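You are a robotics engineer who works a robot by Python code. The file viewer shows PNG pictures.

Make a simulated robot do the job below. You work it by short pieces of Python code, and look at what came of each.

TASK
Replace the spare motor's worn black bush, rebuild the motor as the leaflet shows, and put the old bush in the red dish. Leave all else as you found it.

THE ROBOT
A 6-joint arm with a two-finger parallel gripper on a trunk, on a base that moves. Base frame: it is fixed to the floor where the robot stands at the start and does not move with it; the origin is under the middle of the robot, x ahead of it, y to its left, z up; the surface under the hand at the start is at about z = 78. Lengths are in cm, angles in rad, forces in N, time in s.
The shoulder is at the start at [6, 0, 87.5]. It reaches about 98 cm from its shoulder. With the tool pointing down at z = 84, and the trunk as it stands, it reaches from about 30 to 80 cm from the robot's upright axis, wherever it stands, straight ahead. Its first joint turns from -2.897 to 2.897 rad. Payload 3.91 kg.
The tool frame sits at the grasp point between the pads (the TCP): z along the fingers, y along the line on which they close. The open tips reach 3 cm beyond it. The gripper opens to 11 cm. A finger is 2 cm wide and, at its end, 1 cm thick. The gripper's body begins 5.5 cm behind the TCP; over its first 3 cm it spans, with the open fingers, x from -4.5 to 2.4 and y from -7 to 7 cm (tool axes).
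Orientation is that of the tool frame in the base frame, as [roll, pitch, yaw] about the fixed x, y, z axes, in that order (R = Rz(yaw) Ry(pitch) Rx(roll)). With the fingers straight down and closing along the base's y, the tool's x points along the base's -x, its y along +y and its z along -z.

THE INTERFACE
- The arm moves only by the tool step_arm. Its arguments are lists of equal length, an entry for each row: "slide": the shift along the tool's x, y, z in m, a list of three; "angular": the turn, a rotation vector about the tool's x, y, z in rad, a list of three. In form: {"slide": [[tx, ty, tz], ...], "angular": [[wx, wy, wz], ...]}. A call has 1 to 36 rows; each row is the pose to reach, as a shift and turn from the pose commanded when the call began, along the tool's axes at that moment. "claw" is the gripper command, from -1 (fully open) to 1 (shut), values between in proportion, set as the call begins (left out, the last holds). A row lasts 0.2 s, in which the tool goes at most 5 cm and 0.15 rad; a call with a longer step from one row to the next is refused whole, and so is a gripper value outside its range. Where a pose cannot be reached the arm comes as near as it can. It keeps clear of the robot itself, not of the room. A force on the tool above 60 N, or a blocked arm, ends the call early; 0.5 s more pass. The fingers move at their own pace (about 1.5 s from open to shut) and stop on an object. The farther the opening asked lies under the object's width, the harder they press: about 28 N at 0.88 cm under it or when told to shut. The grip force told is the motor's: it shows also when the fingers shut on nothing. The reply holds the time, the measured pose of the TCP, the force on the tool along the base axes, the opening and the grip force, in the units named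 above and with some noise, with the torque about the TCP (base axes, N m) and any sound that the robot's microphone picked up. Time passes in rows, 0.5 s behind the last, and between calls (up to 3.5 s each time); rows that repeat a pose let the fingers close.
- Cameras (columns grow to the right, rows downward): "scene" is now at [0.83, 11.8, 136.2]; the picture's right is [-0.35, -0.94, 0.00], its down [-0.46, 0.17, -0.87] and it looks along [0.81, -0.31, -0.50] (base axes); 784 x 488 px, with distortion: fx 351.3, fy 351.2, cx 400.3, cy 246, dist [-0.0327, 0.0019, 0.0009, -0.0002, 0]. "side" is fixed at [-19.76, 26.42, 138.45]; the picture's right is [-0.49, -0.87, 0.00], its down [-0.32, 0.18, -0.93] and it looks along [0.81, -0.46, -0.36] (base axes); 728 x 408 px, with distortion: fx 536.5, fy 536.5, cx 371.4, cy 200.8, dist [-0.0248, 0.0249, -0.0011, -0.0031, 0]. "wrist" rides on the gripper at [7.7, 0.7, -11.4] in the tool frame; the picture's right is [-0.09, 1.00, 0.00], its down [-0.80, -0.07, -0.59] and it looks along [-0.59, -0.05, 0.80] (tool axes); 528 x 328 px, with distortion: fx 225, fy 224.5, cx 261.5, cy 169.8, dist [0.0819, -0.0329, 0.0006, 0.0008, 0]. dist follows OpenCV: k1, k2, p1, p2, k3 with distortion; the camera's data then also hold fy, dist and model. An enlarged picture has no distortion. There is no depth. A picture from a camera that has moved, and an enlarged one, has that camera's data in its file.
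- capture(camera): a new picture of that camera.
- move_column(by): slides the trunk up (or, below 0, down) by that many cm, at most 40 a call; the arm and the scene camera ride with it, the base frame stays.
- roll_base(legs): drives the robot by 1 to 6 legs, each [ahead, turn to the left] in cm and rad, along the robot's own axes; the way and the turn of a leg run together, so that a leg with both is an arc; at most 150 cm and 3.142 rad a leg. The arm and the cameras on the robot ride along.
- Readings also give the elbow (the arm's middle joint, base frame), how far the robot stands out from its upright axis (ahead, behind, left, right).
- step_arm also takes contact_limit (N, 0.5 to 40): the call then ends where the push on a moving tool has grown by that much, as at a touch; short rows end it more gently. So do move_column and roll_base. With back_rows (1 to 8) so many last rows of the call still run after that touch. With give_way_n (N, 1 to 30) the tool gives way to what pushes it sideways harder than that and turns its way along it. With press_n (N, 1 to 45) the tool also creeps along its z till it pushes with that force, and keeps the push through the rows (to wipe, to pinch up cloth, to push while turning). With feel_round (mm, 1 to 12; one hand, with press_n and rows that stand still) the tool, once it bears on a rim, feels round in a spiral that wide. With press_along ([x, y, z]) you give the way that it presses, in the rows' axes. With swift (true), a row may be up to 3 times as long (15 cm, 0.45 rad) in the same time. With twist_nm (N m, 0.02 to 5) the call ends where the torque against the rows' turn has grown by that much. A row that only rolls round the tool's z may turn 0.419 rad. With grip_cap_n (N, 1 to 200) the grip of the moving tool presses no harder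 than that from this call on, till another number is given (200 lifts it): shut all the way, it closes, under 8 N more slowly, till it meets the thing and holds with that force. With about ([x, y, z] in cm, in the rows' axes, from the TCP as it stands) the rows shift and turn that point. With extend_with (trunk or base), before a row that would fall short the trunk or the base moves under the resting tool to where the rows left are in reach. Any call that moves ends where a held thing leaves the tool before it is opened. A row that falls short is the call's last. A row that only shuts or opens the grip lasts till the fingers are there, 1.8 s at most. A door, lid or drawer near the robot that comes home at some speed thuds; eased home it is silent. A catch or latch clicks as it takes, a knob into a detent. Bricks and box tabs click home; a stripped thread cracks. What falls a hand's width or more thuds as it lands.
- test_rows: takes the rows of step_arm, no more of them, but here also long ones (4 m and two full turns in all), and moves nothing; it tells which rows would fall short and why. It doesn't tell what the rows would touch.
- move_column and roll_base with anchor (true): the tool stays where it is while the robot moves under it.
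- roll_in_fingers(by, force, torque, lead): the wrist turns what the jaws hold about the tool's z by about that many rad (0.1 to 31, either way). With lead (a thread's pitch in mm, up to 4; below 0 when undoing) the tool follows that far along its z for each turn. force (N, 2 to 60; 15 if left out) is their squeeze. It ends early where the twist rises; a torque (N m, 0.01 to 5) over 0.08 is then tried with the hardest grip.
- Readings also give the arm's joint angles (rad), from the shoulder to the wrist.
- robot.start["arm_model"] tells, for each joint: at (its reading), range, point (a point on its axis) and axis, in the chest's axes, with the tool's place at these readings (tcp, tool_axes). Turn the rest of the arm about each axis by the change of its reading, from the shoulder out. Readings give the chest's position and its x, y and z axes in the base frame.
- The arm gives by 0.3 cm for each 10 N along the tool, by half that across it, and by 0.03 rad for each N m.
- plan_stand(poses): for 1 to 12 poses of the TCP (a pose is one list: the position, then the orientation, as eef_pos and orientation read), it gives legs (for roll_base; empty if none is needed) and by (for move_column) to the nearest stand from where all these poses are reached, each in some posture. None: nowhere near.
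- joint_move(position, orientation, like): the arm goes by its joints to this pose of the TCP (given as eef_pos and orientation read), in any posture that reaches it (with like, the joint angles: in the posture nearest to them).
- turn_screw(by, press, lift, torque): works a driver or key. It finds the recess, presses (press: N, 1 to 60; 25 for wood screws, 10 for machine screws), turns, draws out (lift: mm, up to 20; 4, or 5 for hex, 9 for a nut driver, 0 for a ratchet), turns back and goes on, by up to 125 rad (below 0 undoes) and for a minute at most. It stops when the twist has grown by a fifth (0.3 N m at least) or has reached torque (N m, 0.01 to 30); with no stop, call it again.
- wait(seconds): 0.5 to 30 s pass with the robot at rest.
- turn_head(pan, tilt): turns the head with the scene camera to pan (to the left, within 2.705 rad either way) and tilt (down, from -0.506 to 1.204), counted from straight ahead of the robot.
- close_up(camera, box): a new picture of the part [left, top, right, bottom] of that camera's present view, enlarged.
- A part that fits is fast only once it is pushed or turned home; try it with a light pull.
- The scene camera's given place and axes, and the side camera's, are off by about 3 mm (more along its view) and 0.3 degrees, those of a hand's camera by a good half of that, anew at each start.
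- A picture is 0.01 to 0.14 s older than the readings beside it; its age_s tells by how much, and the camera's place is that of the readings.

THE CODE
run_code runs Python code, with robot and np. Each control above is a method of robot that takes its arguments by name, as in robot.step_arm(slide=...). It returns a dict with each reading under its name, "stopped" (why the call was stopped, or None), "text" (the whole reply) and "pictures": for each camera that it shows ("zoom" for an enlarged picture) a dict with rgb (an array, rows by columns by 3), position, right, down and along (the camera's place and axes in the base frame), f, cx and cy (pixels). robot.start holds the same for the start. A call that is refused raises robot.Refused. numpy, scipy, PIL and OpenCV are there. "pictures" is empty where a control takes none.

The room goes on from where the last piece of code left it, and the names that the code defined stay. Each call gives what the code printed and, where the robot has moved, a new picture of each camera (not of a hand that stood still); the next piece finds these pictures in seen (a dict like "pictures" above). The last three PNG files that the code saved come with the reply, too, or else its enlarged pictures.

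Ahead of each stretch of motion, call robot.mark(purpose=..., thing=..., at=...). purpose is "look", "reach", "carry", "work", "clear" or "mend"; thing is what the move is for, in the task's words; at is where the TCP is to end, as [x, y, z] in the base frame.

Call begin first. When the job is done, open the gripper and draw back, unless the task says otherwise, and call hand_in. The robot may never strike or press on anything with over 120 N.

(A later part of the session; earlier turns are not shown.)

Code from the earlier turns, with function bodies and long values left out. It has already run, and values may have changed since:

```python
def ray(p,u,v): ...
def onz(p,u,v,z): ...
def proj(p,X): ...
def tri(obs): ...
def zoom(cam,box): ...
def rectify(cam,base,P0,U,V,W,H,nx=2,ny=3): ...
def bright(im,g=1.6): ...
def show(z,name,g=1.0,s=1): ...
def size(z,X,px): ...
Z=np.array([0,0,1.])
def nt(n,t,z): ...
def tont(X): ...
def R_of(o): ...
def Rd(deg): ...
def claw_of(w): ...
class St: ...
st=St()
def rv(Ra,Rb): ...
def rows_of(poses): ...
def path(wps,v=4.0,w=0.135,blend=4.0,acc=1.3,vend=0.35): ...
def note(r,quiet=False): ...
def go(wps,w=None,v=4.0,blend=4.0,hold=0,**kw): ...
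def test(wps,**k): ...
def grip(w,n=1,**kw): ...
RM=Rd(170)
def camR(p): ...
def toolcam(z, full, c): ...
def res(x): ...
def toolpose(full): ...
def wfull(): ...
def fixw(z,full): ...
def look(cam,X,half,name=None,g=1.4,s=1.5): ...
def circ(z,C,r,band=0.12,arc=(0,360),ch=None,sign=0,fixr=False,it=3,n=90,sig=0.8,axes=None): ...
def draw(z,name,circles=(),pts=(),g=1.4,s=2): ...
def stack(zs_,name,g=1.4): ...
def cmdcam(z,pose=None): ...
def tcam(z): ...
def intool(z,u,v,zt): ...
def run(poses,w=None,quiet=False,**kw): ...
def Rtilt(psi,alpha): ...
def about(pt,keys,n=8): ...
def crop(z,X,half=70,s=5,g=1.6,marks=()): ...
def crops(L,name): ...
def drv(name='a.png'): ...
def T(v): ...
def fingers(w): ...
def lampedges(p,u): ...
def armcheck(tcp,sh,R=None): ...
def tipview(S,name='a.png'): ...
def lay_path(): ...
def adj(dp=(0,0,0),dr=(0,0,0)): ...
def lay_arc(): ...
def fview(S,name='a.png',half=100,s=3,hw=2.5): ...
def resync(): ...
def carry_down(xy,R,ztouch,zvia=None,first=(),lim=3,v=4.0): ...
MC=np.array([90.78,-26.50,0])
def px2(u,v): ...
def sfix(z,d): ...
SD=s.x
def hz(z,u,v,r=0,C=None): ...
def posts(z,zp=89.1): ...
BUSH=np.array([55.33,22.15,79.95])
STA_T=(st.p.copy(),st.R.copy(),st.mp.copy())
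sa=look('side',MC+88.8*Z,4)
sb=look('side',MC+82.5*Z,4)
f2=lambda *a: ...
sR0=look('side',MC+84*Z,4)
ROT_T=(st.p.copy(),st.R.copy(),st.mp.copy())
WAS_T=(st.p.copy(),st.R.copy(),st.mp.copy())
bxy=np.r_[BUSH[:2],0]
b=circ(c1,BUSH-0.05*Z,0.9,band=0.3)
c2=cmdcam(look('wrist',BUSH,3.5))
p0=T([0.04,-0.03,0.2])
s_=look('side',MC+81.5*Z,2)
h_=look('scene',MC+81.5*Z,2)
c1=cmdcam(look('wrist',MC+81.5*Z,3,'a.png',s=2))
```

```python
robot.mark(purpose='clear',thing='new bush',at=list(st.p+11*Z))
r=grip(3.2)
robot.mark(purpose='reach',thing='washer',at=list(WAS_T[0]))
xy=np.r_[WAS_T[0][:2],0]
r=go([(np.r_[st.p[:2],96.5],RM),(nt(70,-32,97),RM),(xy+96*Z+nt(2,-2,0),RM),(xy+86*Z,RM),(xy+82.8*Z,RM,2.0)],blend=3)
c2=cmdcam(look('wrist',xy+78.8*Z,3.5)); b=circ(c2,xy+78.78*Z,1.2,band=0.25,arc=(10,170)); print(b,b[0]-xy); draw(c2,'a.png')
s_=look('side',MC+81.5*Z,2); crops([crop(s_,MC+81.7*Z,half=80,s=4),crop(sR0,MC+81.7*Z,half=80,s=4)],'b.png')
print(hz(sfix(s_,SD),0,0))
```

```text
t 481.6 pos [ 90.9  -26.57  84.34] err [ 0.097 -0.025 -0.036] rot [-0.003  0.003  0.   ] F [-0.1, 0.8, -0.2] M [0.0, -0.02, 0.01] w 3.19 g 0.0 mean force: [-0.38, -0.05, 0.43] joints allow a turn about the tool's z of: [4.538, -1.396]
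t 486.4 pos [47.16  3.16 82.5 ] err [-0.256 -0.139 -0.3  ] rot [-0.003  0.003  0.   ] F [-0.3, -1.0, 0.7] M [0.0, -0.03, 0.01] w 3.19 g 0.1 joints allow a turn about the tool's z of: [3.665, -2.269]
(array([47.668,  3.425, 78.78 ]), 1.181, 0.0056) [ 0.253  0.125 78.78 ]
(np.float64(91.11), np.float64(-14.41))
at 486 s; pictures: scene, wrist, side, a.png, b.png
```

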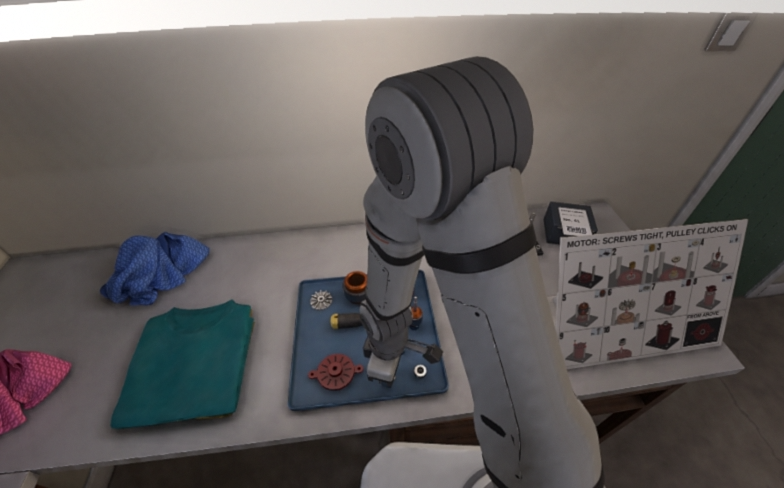

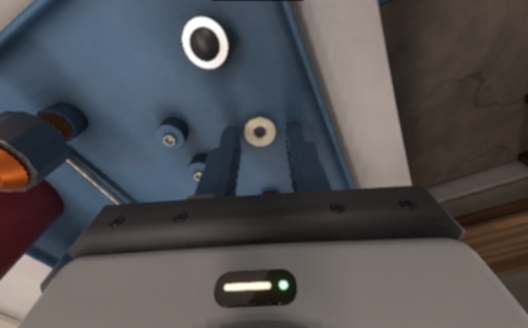

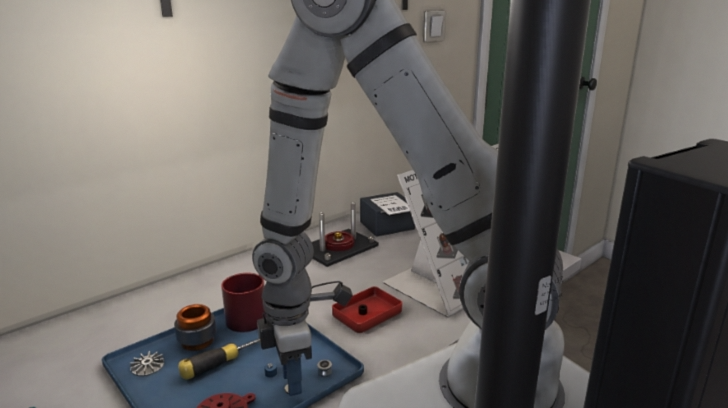

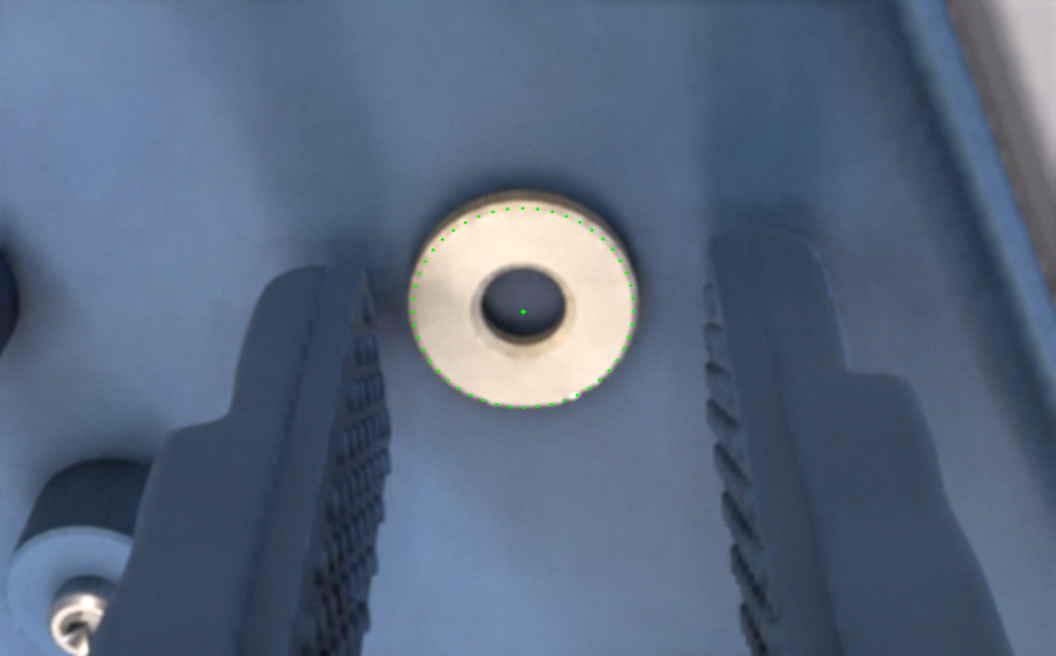

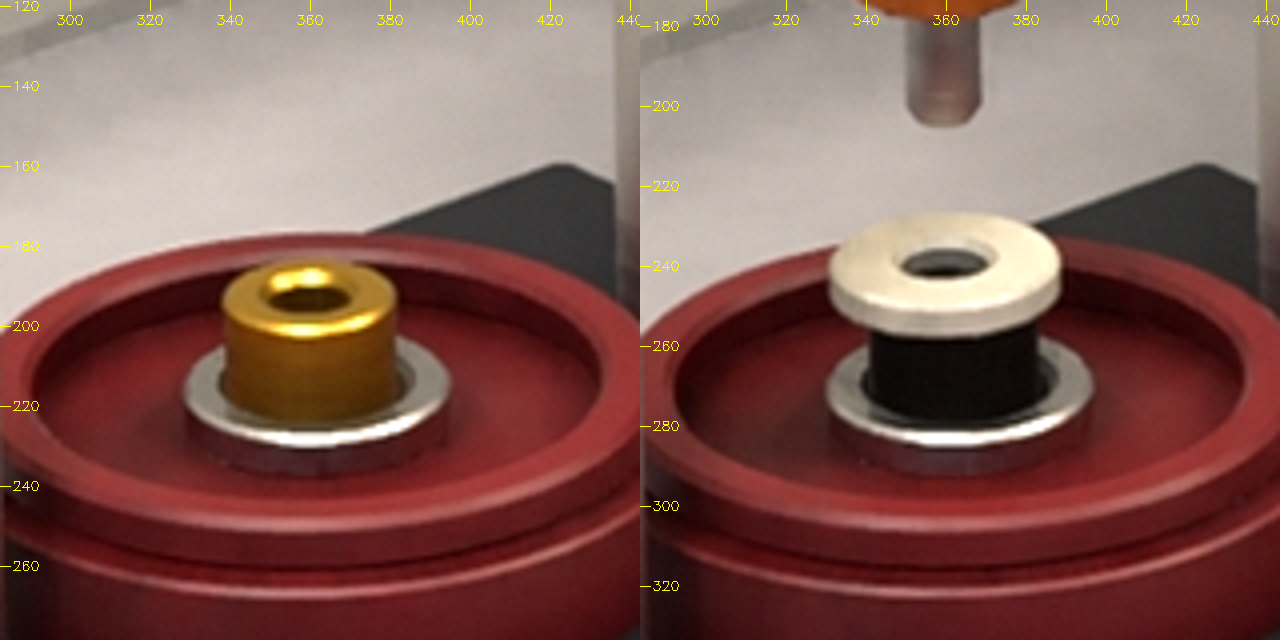

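```python
p0=st.p+np.array([0.22,0.05,-0.4])
r=go([(p0,RM,0.5),(np.r_[p0[:2],81.0],RM,0.25)],blend=0.05,contact_limit=2)
robot.mark(purpose='carry',thing='washer',at=list(MC+85.2*Z))
r=grip(0,grip_cap_n=12)
c2=cmdcam(look('wrist',xy+78.8*Z,3.5)); print('washer in tool',circ(tcam(c2),[0,0,2.68],0.55,band=0.1,arc=(110,250)),circ(tcam(c2),[0,0,2.68],1.2,band=0.15,arc=(120,240),fixr=True))
r=go([(np.r_[st.p[:2],83],RM,1.5),(np.r_[st.p[:2],96.5],RM),(nt(70,-32,97),RM),(MC+96.5*Z,RM),(MC+85.9*Z,RM,2.0)],blend=3.5)
c1=cmdcam(look('wrist',MC+82*Z,3.5))
print('washer in tool',circ(tcam(c1),[0,0,2.68],1.2,band=0.15,arc=(120,240),fixr=True))
print('bell',circ(c1,MC+81.18*Z,3.05,band=0.2,arc=(-160,0)),'ring',circ(c1,MC+81.0*Z,1.39,band=0.2,arc=(-150,-50),fixr=True))
draw(c1,'a.png')
s_=look('side',MC+81.5*Z,2);h_=look('scene',MC+81.5*Z,2)
crops([crop(s_,MC+82*Z,half=80,s=4),crop(h_,MC+82*Z,half=80,s=4)],'b.png')
```

```text
t 488.3 pos [47.55  3.25 81.46] err [-0.086 -0.099  0.002] rot [-0.002  0.001  0.   ] F [-0.1, -0.2, 1.1] M [0.02, -0.01, 0.0] w 3.19 g 0.1 joints allow a turn about the tool's z of: [3.665, -2.269] stopped in row 7: the force on the tool changed by as much as was asked; the commanded pose now lies on the row's line, as far along as the tool got
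cmd now [47.636  3.349 81.458]
t 489.2 pos [47.55  3.25 81.46] err [-0.086 -0.099  0.002] rot [-0.002  0.001  0.   ] F [0.5, -0.5, 1.3] M [0.0, -0.03, 0.01] w 2.29 g 10.0 mean force: [-0.03, 0.09, 0.81] joints allow a turn about the tool's z of: [3.665, -2.269]
washer in tool (array([ 0.03 , -0.012,  2.68 ]), 0.555, 0.007) (array([ 0.072, -0.013,  2.68 ]), 1.2, 0.0067)
t 494.7 pos [ 90.76 -26.51  86.18] err [-0.02 -0.01  0.28] rot [-0.002  0.001  0.   ] F [0.1, 0.2, -0.2] M [0.0, 0.01, 0.03] w 2.29 g 10.9 joints allow a turn about the tool's z of: [4.538, -1.396]
washer in tool (array([ 0.045, -0.001,  2.68 ]), 1.2, 0.0037)
bell (array([ 90.701, -26.598,  81.18 ]), 3.02, 0.0089) ring (array([ 90.763, -26.577,  81.   ]), 1.39, 0.0038)
at 495 s; pictures: scene, wrist, side, a.png, b.png
```

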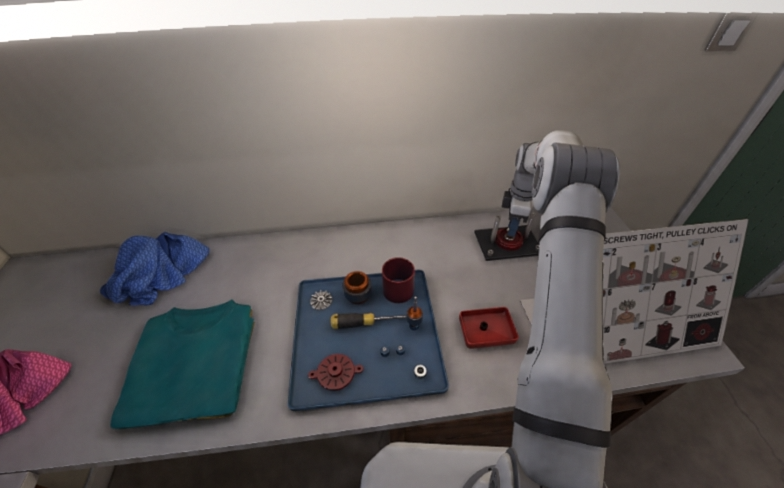

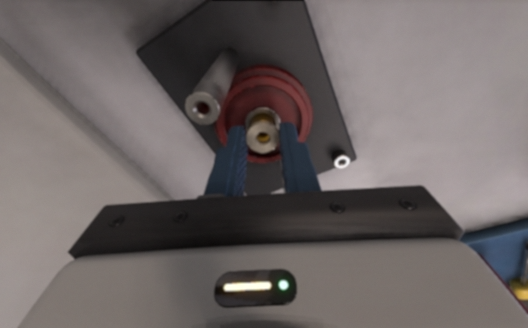

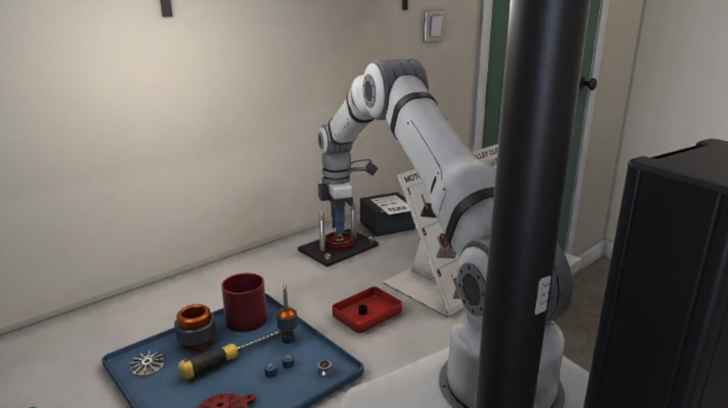

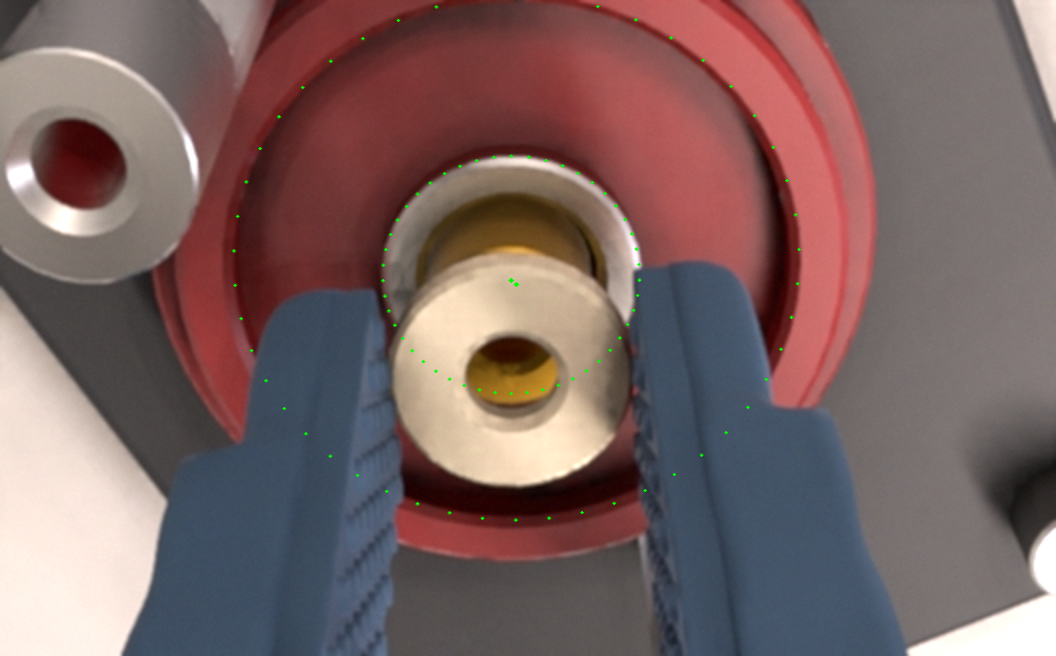

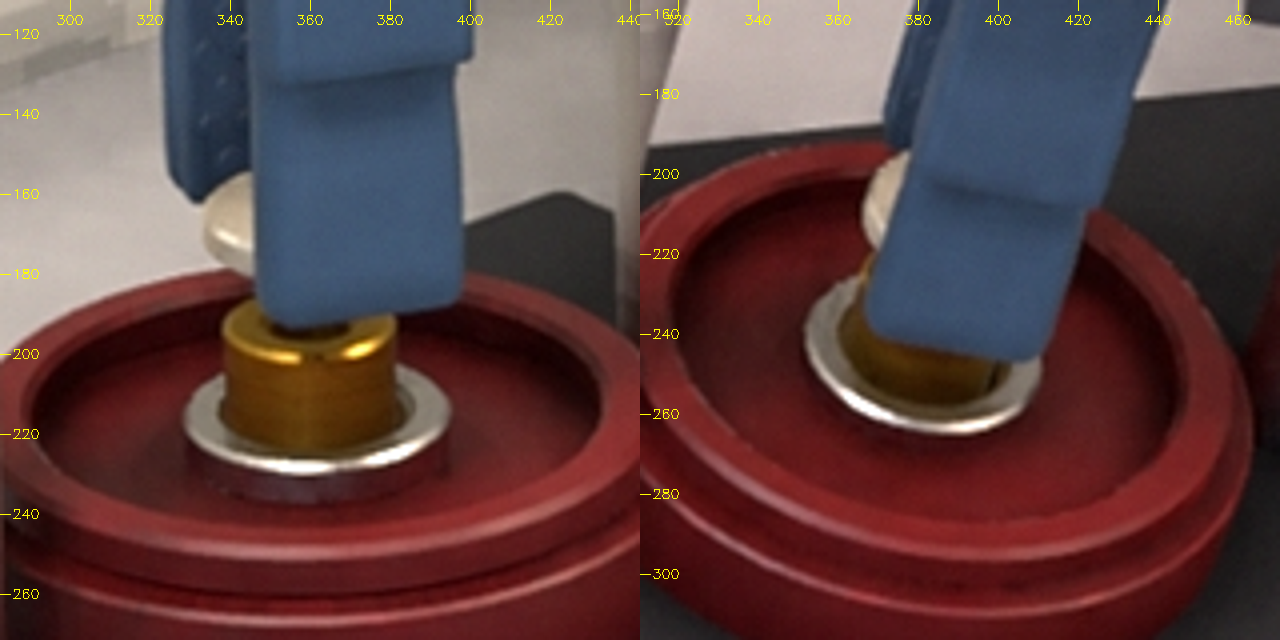

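```python
p0=T([-0.10,-0.045,0.35])
r=go([(p0,RM,0.3),(np.r_[p0[:2],84.4],RM,0.2)],blend=0.02,contact_limit=2)
s_=look('side',MC+81.5*Z,2)
c0=cmdcam(look('wrist',MC+82*Z,3))
crops([crop(s_,MC+82*Z,half=80,s=4),crop(c0,MC+82*Z,half=160,s=2,g=1.3)],'b.png')
```

```text
t 496.4 pos [ 90.73 -26.37  85.16] err [-0.112  0.039  0.001] rot [-0.002  0.001  0.   ] F [1.2, -0.1, 0.5] M [0.0, -0.05, 0.0] w 2.29 g 10.2 joints allow a turn about the tool's z of: [4.538, -1.396] stopped in row 6: the force on the tool changed by as much as was asked; the commanded pose now lies on the row's line, as far along as the tool got
cmd now [ 90.842 -26.409  85.159]
at 496 s; pictures: scene, wrist, side, b.png
```

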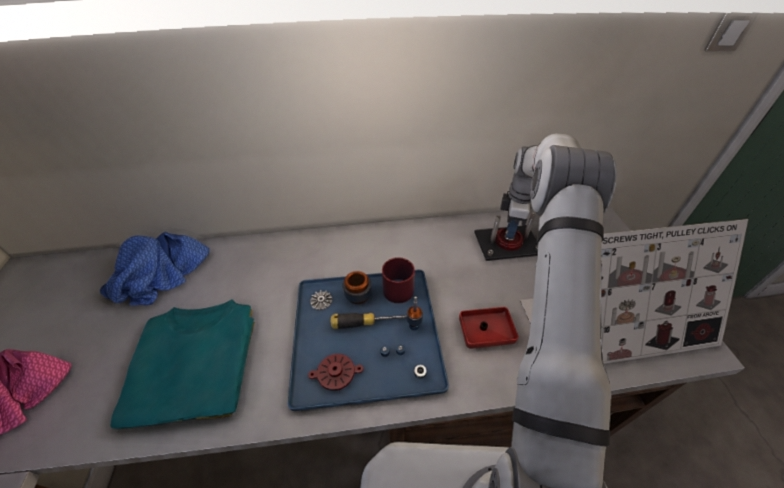

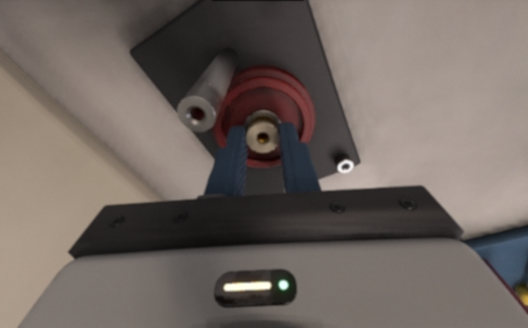

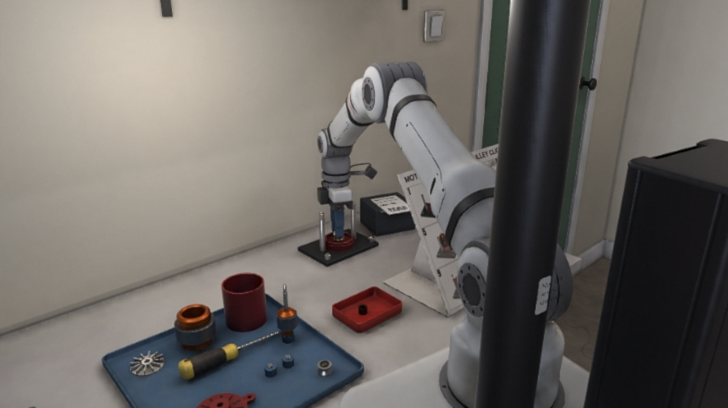

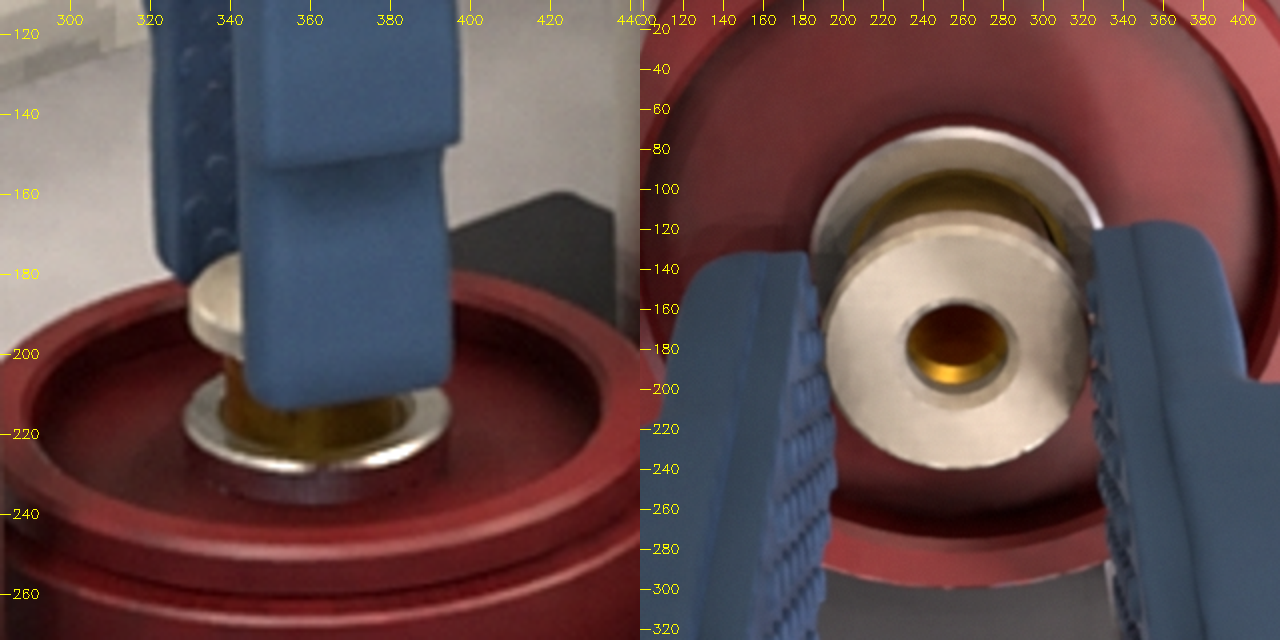

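```python
robot.mark(purpose='clear',thing='washer',at=list(st.p+11*Z))
r=grip(3.4,grip_cap_n=200)
xy=np.r_[ROT_T[0][:2],0]
robot.mark(purpose='reach',thing='rotor',at=list(ROT_T[0]))
r=go([(np.r_[st.p[:2],87],RM,1.5),(np.r_[st.p[:2],97],RM),(nt(68,-29,98),RM),(xy+97*Z,RM),(xy+90.5*Z,RM,2.0)],blend=3)
c2=cmdcam(look('wrist',xy+86*Z,5)); b=circ(c2,xy+84.6*Z,1.65,band=0.3,arc=(-170,10)); print(b,b[0]-xy); draw(c2,'a.png',pts=[T([0,0,k]) for k in (0.2,1.75,3,5.4)])
s_=look('side',xy+87*Z,3);s2=look('side',MC+81.5*Z,2); crops([crop(s_,xy+88*Z,half=120,s=3),crop(s2,MC+81.7*Z,half=90,s=4)],'b.png')
```

```text
t 497.2 pos [ 90.75 -26.37  85.11] err [-0.092  0.039 -0.049] rot [-0.002  0.001  0.   ] F [0.0, 0.4, -0.7] M [-0.03, 0.02, -0.02] w 3.4 g 0.0 mean force: [0.16, 0.17, 0.46] joints allow a turn about the tool's z of: [4.538, -1.396]
t 501.4 pos [60.36 -1.19 90.33] err [ 0.23  -0.077 -0.17 ] rot [-0.003  0.003  0.   ] F [0.1, -0.8, 0.1] M [0.01, -0.01, -0.02] w 3.4 g 0.0 joints allow a turn about the tool's z of: [4.014, -1.92]
(array([60.182, -1.089, 84.6  ]), 1.644, 0.0168) [ 0.052  0.024 84.6  ]
at 501 s; pictures: scene, wrist, side, a.png, b.png
```

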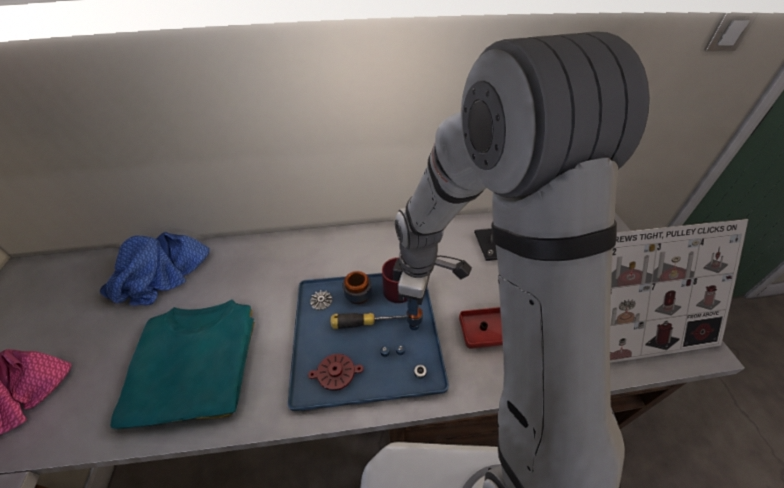

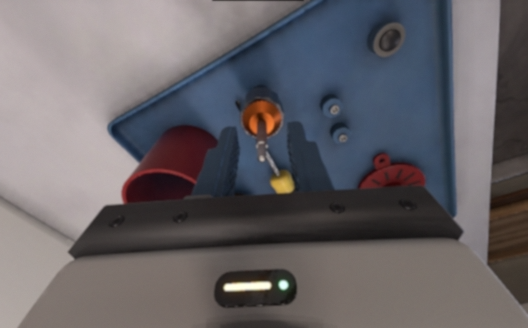

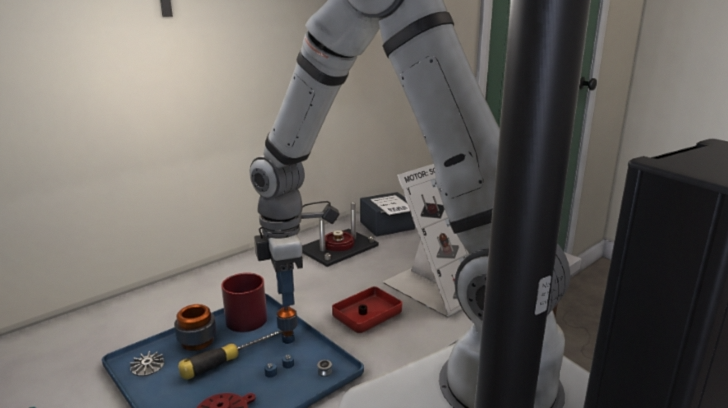

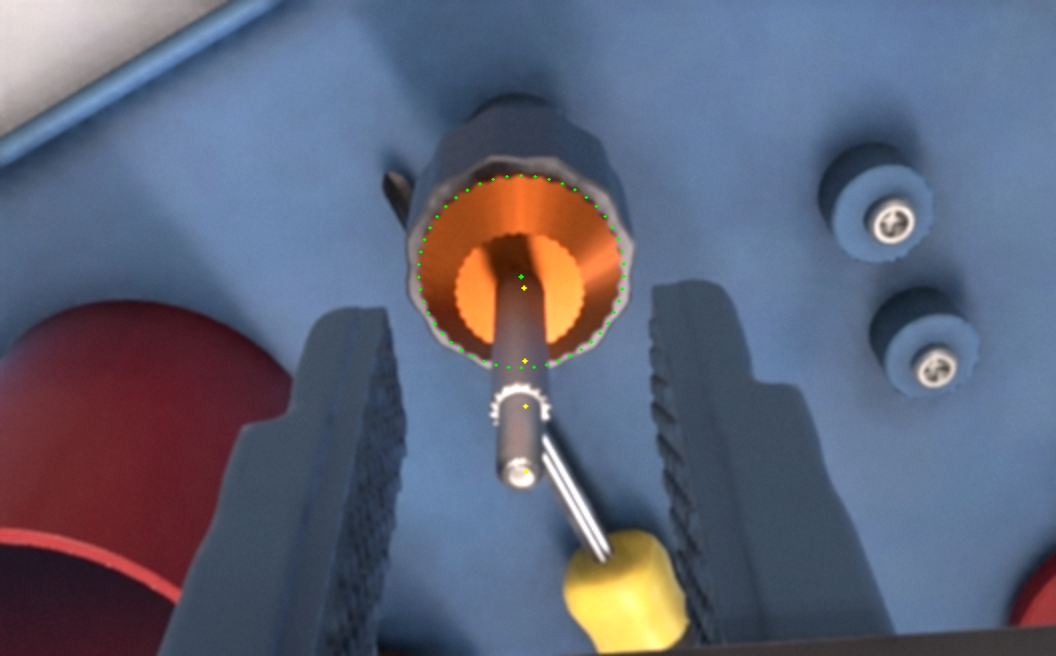

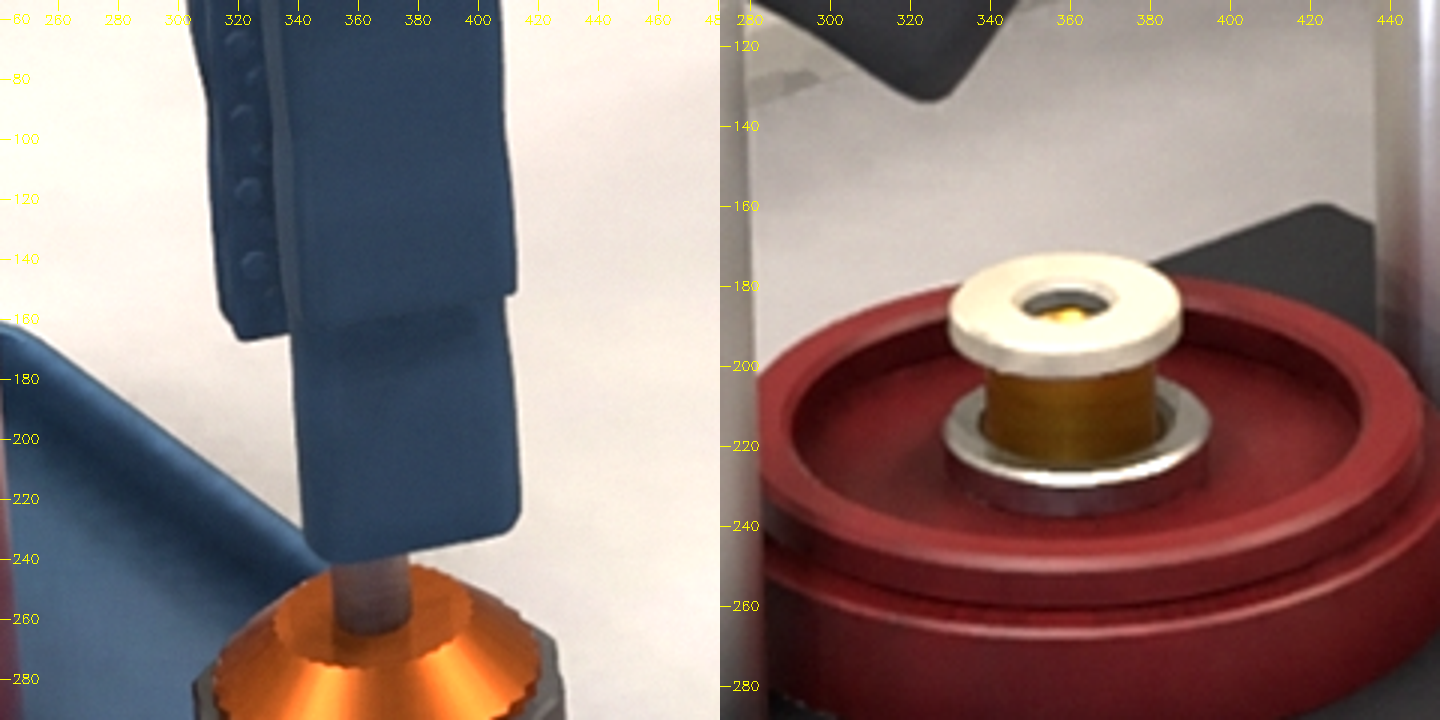

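```python
p0=T([0,-0.06,1.9])
r=go([(p0,RM,0.8)],w=2.4,contact_limit=4)
robot.mark(purpose='carry',thing='rotor',at=list(MC+91*Z))
r=grip(0)
r=go([(st.p+2*Z,RM,0.7),(np.r_[st.p[:2],98],RM),(nt(68,-29,102),RM),(MC+102.5*Z,RM),(MC+93.25*Z,RM,2.0)],blend=2.5)
w_=cmdcam(look('wrist',MC+83*Z,3.2)); s_=look('side',MC+81.5*Z,2);h_=look('scene',MC+81.5*Z,2)
print('washer',circ(w_,MC+82.2*Z,1.2,band=0.2,arc=(-135,-65),fixr=True),'ring',circ(w_,MC+81.0*Z,1.39,band=0.2,arc=(-160,-40),fixr=True))
crops([crop(s_,MC+83*Z,half=80,s=4),crop(h_,MC+83*Z,half=80,s=4)],'b.png');draw(w_,'a.png',pts=[T([0,0,k]) for k in (3.4,4.1,6.6,10.75,12.2)])
```

```text
t 502.5 pos [60.18 -0.95 88.37] err [-0.009  0.173 -0.23 ] rot [-0.003  0.003  0.   ] F [-0.2, -0.7, -1.1] M [0.01, -0.02, 0.02] w 2.38 g 0.0 joints allow a turn about the tool's z of: [4.014, -1.92]
t 503.8 pos [60.19 -0.96 88.36] err [ 0.001  0.163 -0.24 ] rot [-0.001 -0.006  0.001] F [1.8, -0.3, 0.3] M [-0.01, -0.19, 0.02] w 0.79 g 27.9 mean force: [1.04, -0.17, 0.07] joints allow a turn about the tool's z of: [4.014, -1.92]
t 508.6 pos [ 90.86 -26.41  93.23] err [ 0.08  0.09 -0.02] rot [-0.001 -0.001  0.002] F [-0.7, 0.4, -3.6] M [-0.04, -0.03, -0.01] w 0.76 g 28.8 joints allow a turn about the tool's z of: [4.538, -1.396]
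washer (array([ 90.772, -26.452,  82.2  ]), 1.2, 0.007) ring (array([ 90.705, -26.597,  81.   ]), 1.39, 0.0039)
at 509 s; pictures: scene, wrist, side, b.png, a.png
```

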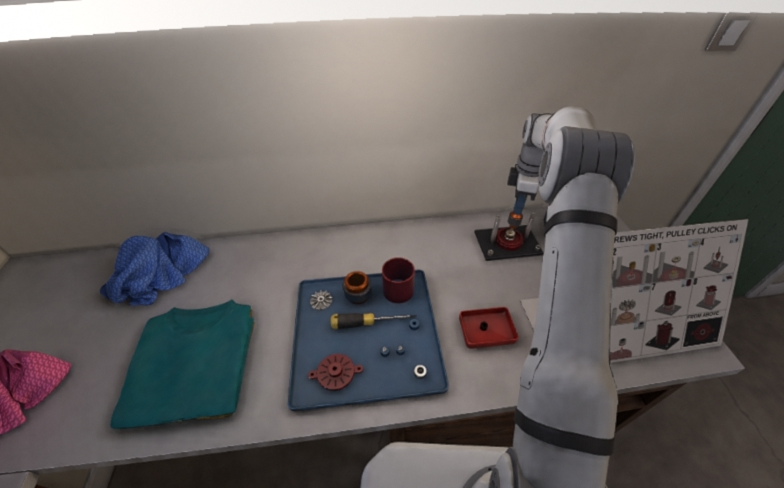

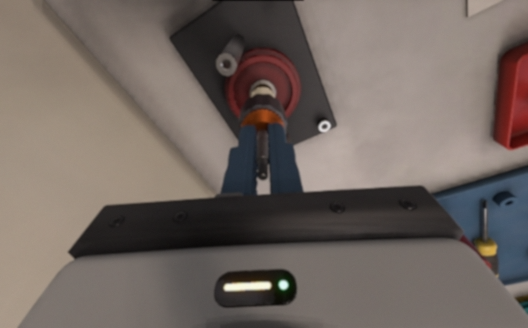

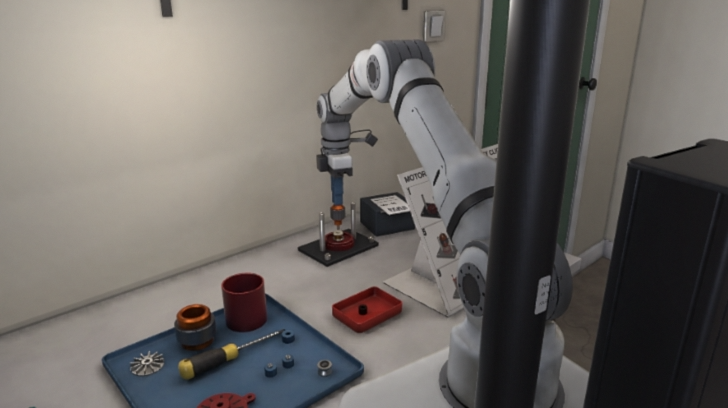

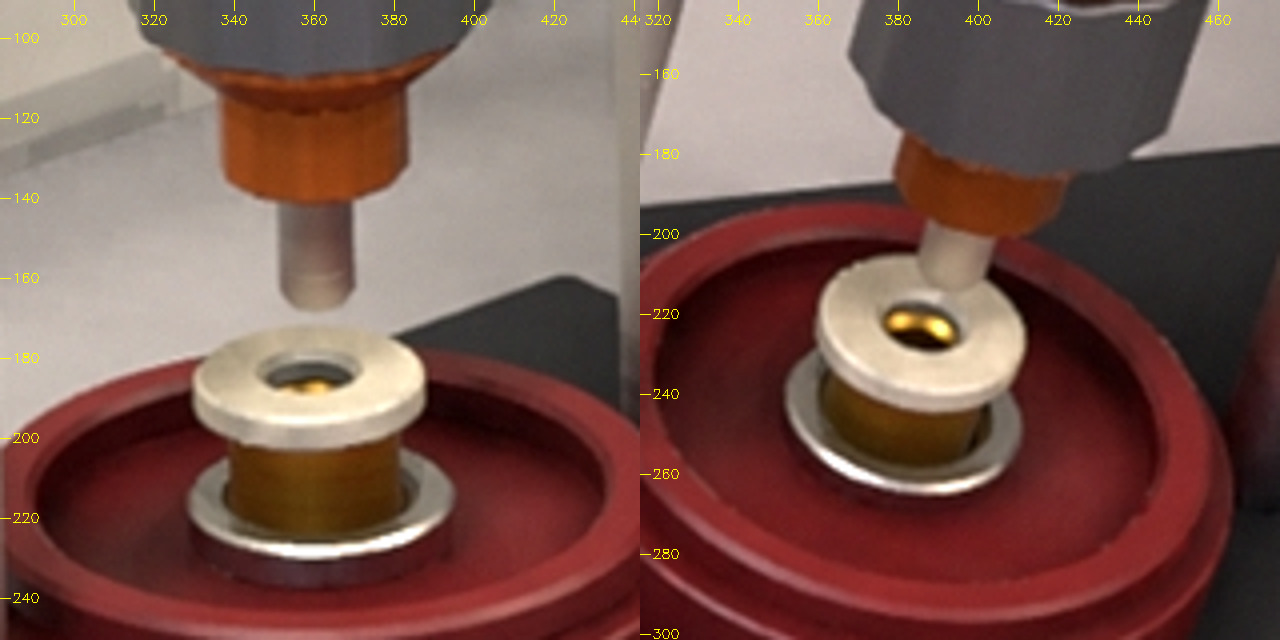

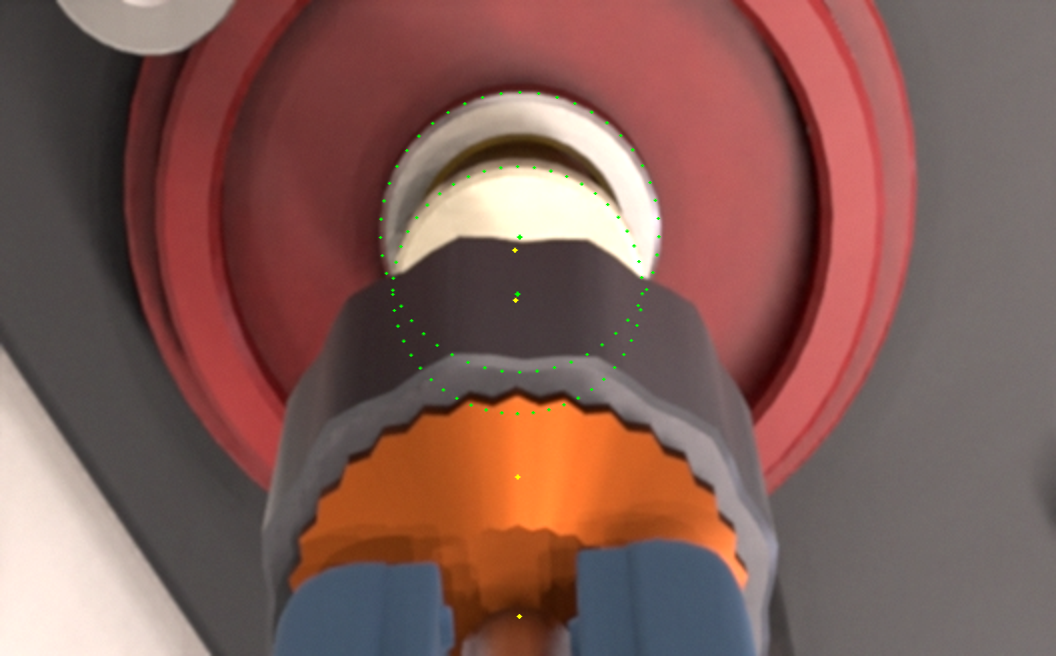

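```python
p0=T([-0.06,0.02,0.4])
r=go([(p0,RM,0.4),(np.r_[p0[:2],90.2],RM,0.25)],blend=0.02,contact_limit=4)
s_=look('side',MC+82.5*Z,4); 
crops([crop(s_,MC+83*Z,half=100,s=3),crop(sb,MC+83*Z,half=100,s=3)],'b.png')
```

```text
t 511.3 pos [ 90.79 -26.37  90.97] err [0.019 0.067 0.006] rot [-0.001 -0.001  0.002] F [-0.4, 0.6, -0.5] M [-0.03, -0.01, 0.01] w 0.76 g 28.2 joints allow a turn about the tool's z of: [4.538, -1.396] stopped in row 11: the force on the tool changed by as much as was asked; the commanded pose now lies on the row's line, as far along as the tool got
cmd now [ 90.771 -26.437  90.964]
at 511 s; pictures: scene, wrist, side, b.png
```

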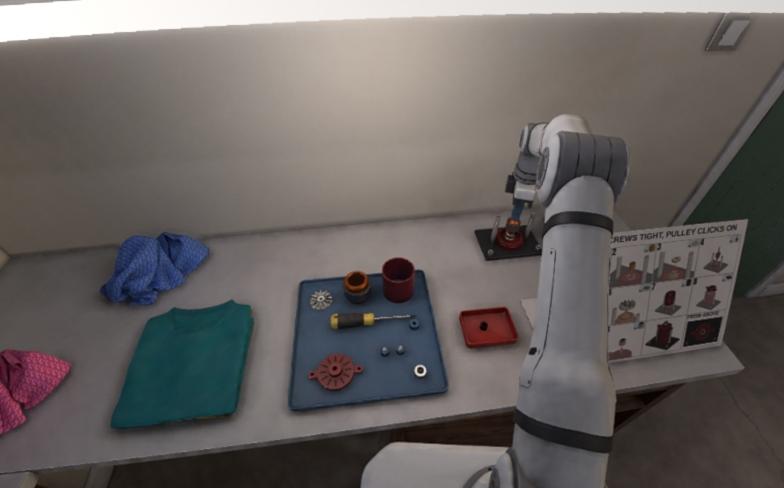

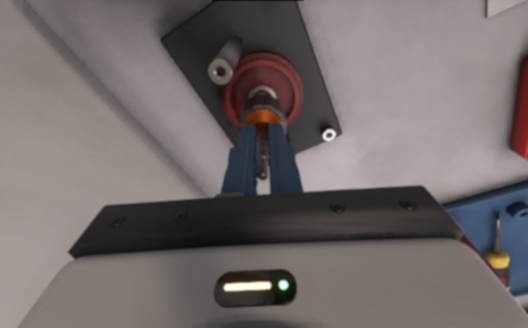

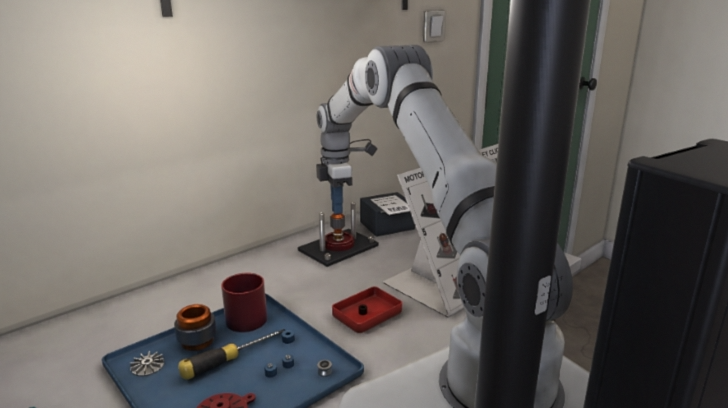

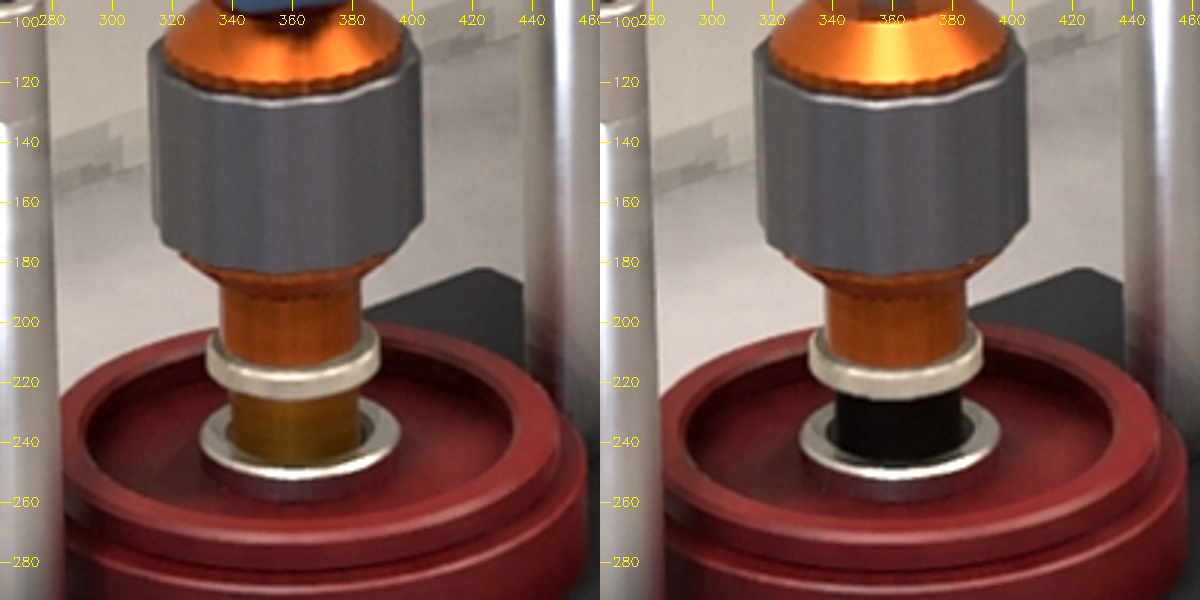

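```python
robot.mark(purpose='clear',thing='rotor',at=list(st.p+8*Z))
r=grip(4.0)
xy=np.r_[STA_T[0][:2],0]
robot.mark(purpose='reach',thing='stator',at=list(STA_T[0]))
r=go([(np.r_[st.p[:2],99.5],RM),(nt(76,-28,98),RM),(xy+95*Z,RM),(xy+89.5*Z,RM,2.0)],blend=2.5,w=7.3)
c2=cmdcam(look('wrist',xy+85*Z,5.5)); b=circ(c2,xy+84.7*Z,2.93,band=0.3,arc=(10,150)); print(b,b[0]-xy,circ(c2,xy+85.05*Z,2.1,band=0.25,arc=(-170,10))); draw(c2,'a.png')
s2=look('side',MC+88.8*Z,4); crops([crop(s2,MC+88.5*Z,half=130,s=3),crop(sa,MC+88.5*Z,half=130,s=3)],'b.png')
```

```text
t 512.0 pos [ 90.82 -26.37  90.94] err [ 0.049  0.067 -0.024] rot [-0.001 -0.001  0.002] F [0.6, 0.2, 0.1] M [0.01, -0.01, 0.01] w 3.95 g 0.2 mean force: [-0.05, 0.05, -0.41] joints allow a turn about the tool's z of: [4.538, -1.396]
t 516.2 pos [67.78 13.7  89.44] err [-0.13  0.02 -0.06] rot [-0.003 -0.     0.002] F [-0.2, 0.1, -0.7] M [-0.03, 0.04, -0.01] w 7.28 g 0.0 joints allow a turn about the tool's z of: [3.665, -2.094]
(array([68.188, 13.617, 84.7  ]), 2.847, 0.0133) [ 0.278 -0.064 84.7  ] (array([67.954, 13.462, 85.05 ]), 2.083, 0.0166)
at 516 s; pictures: scene, wrist, side, a.png, b.png
```

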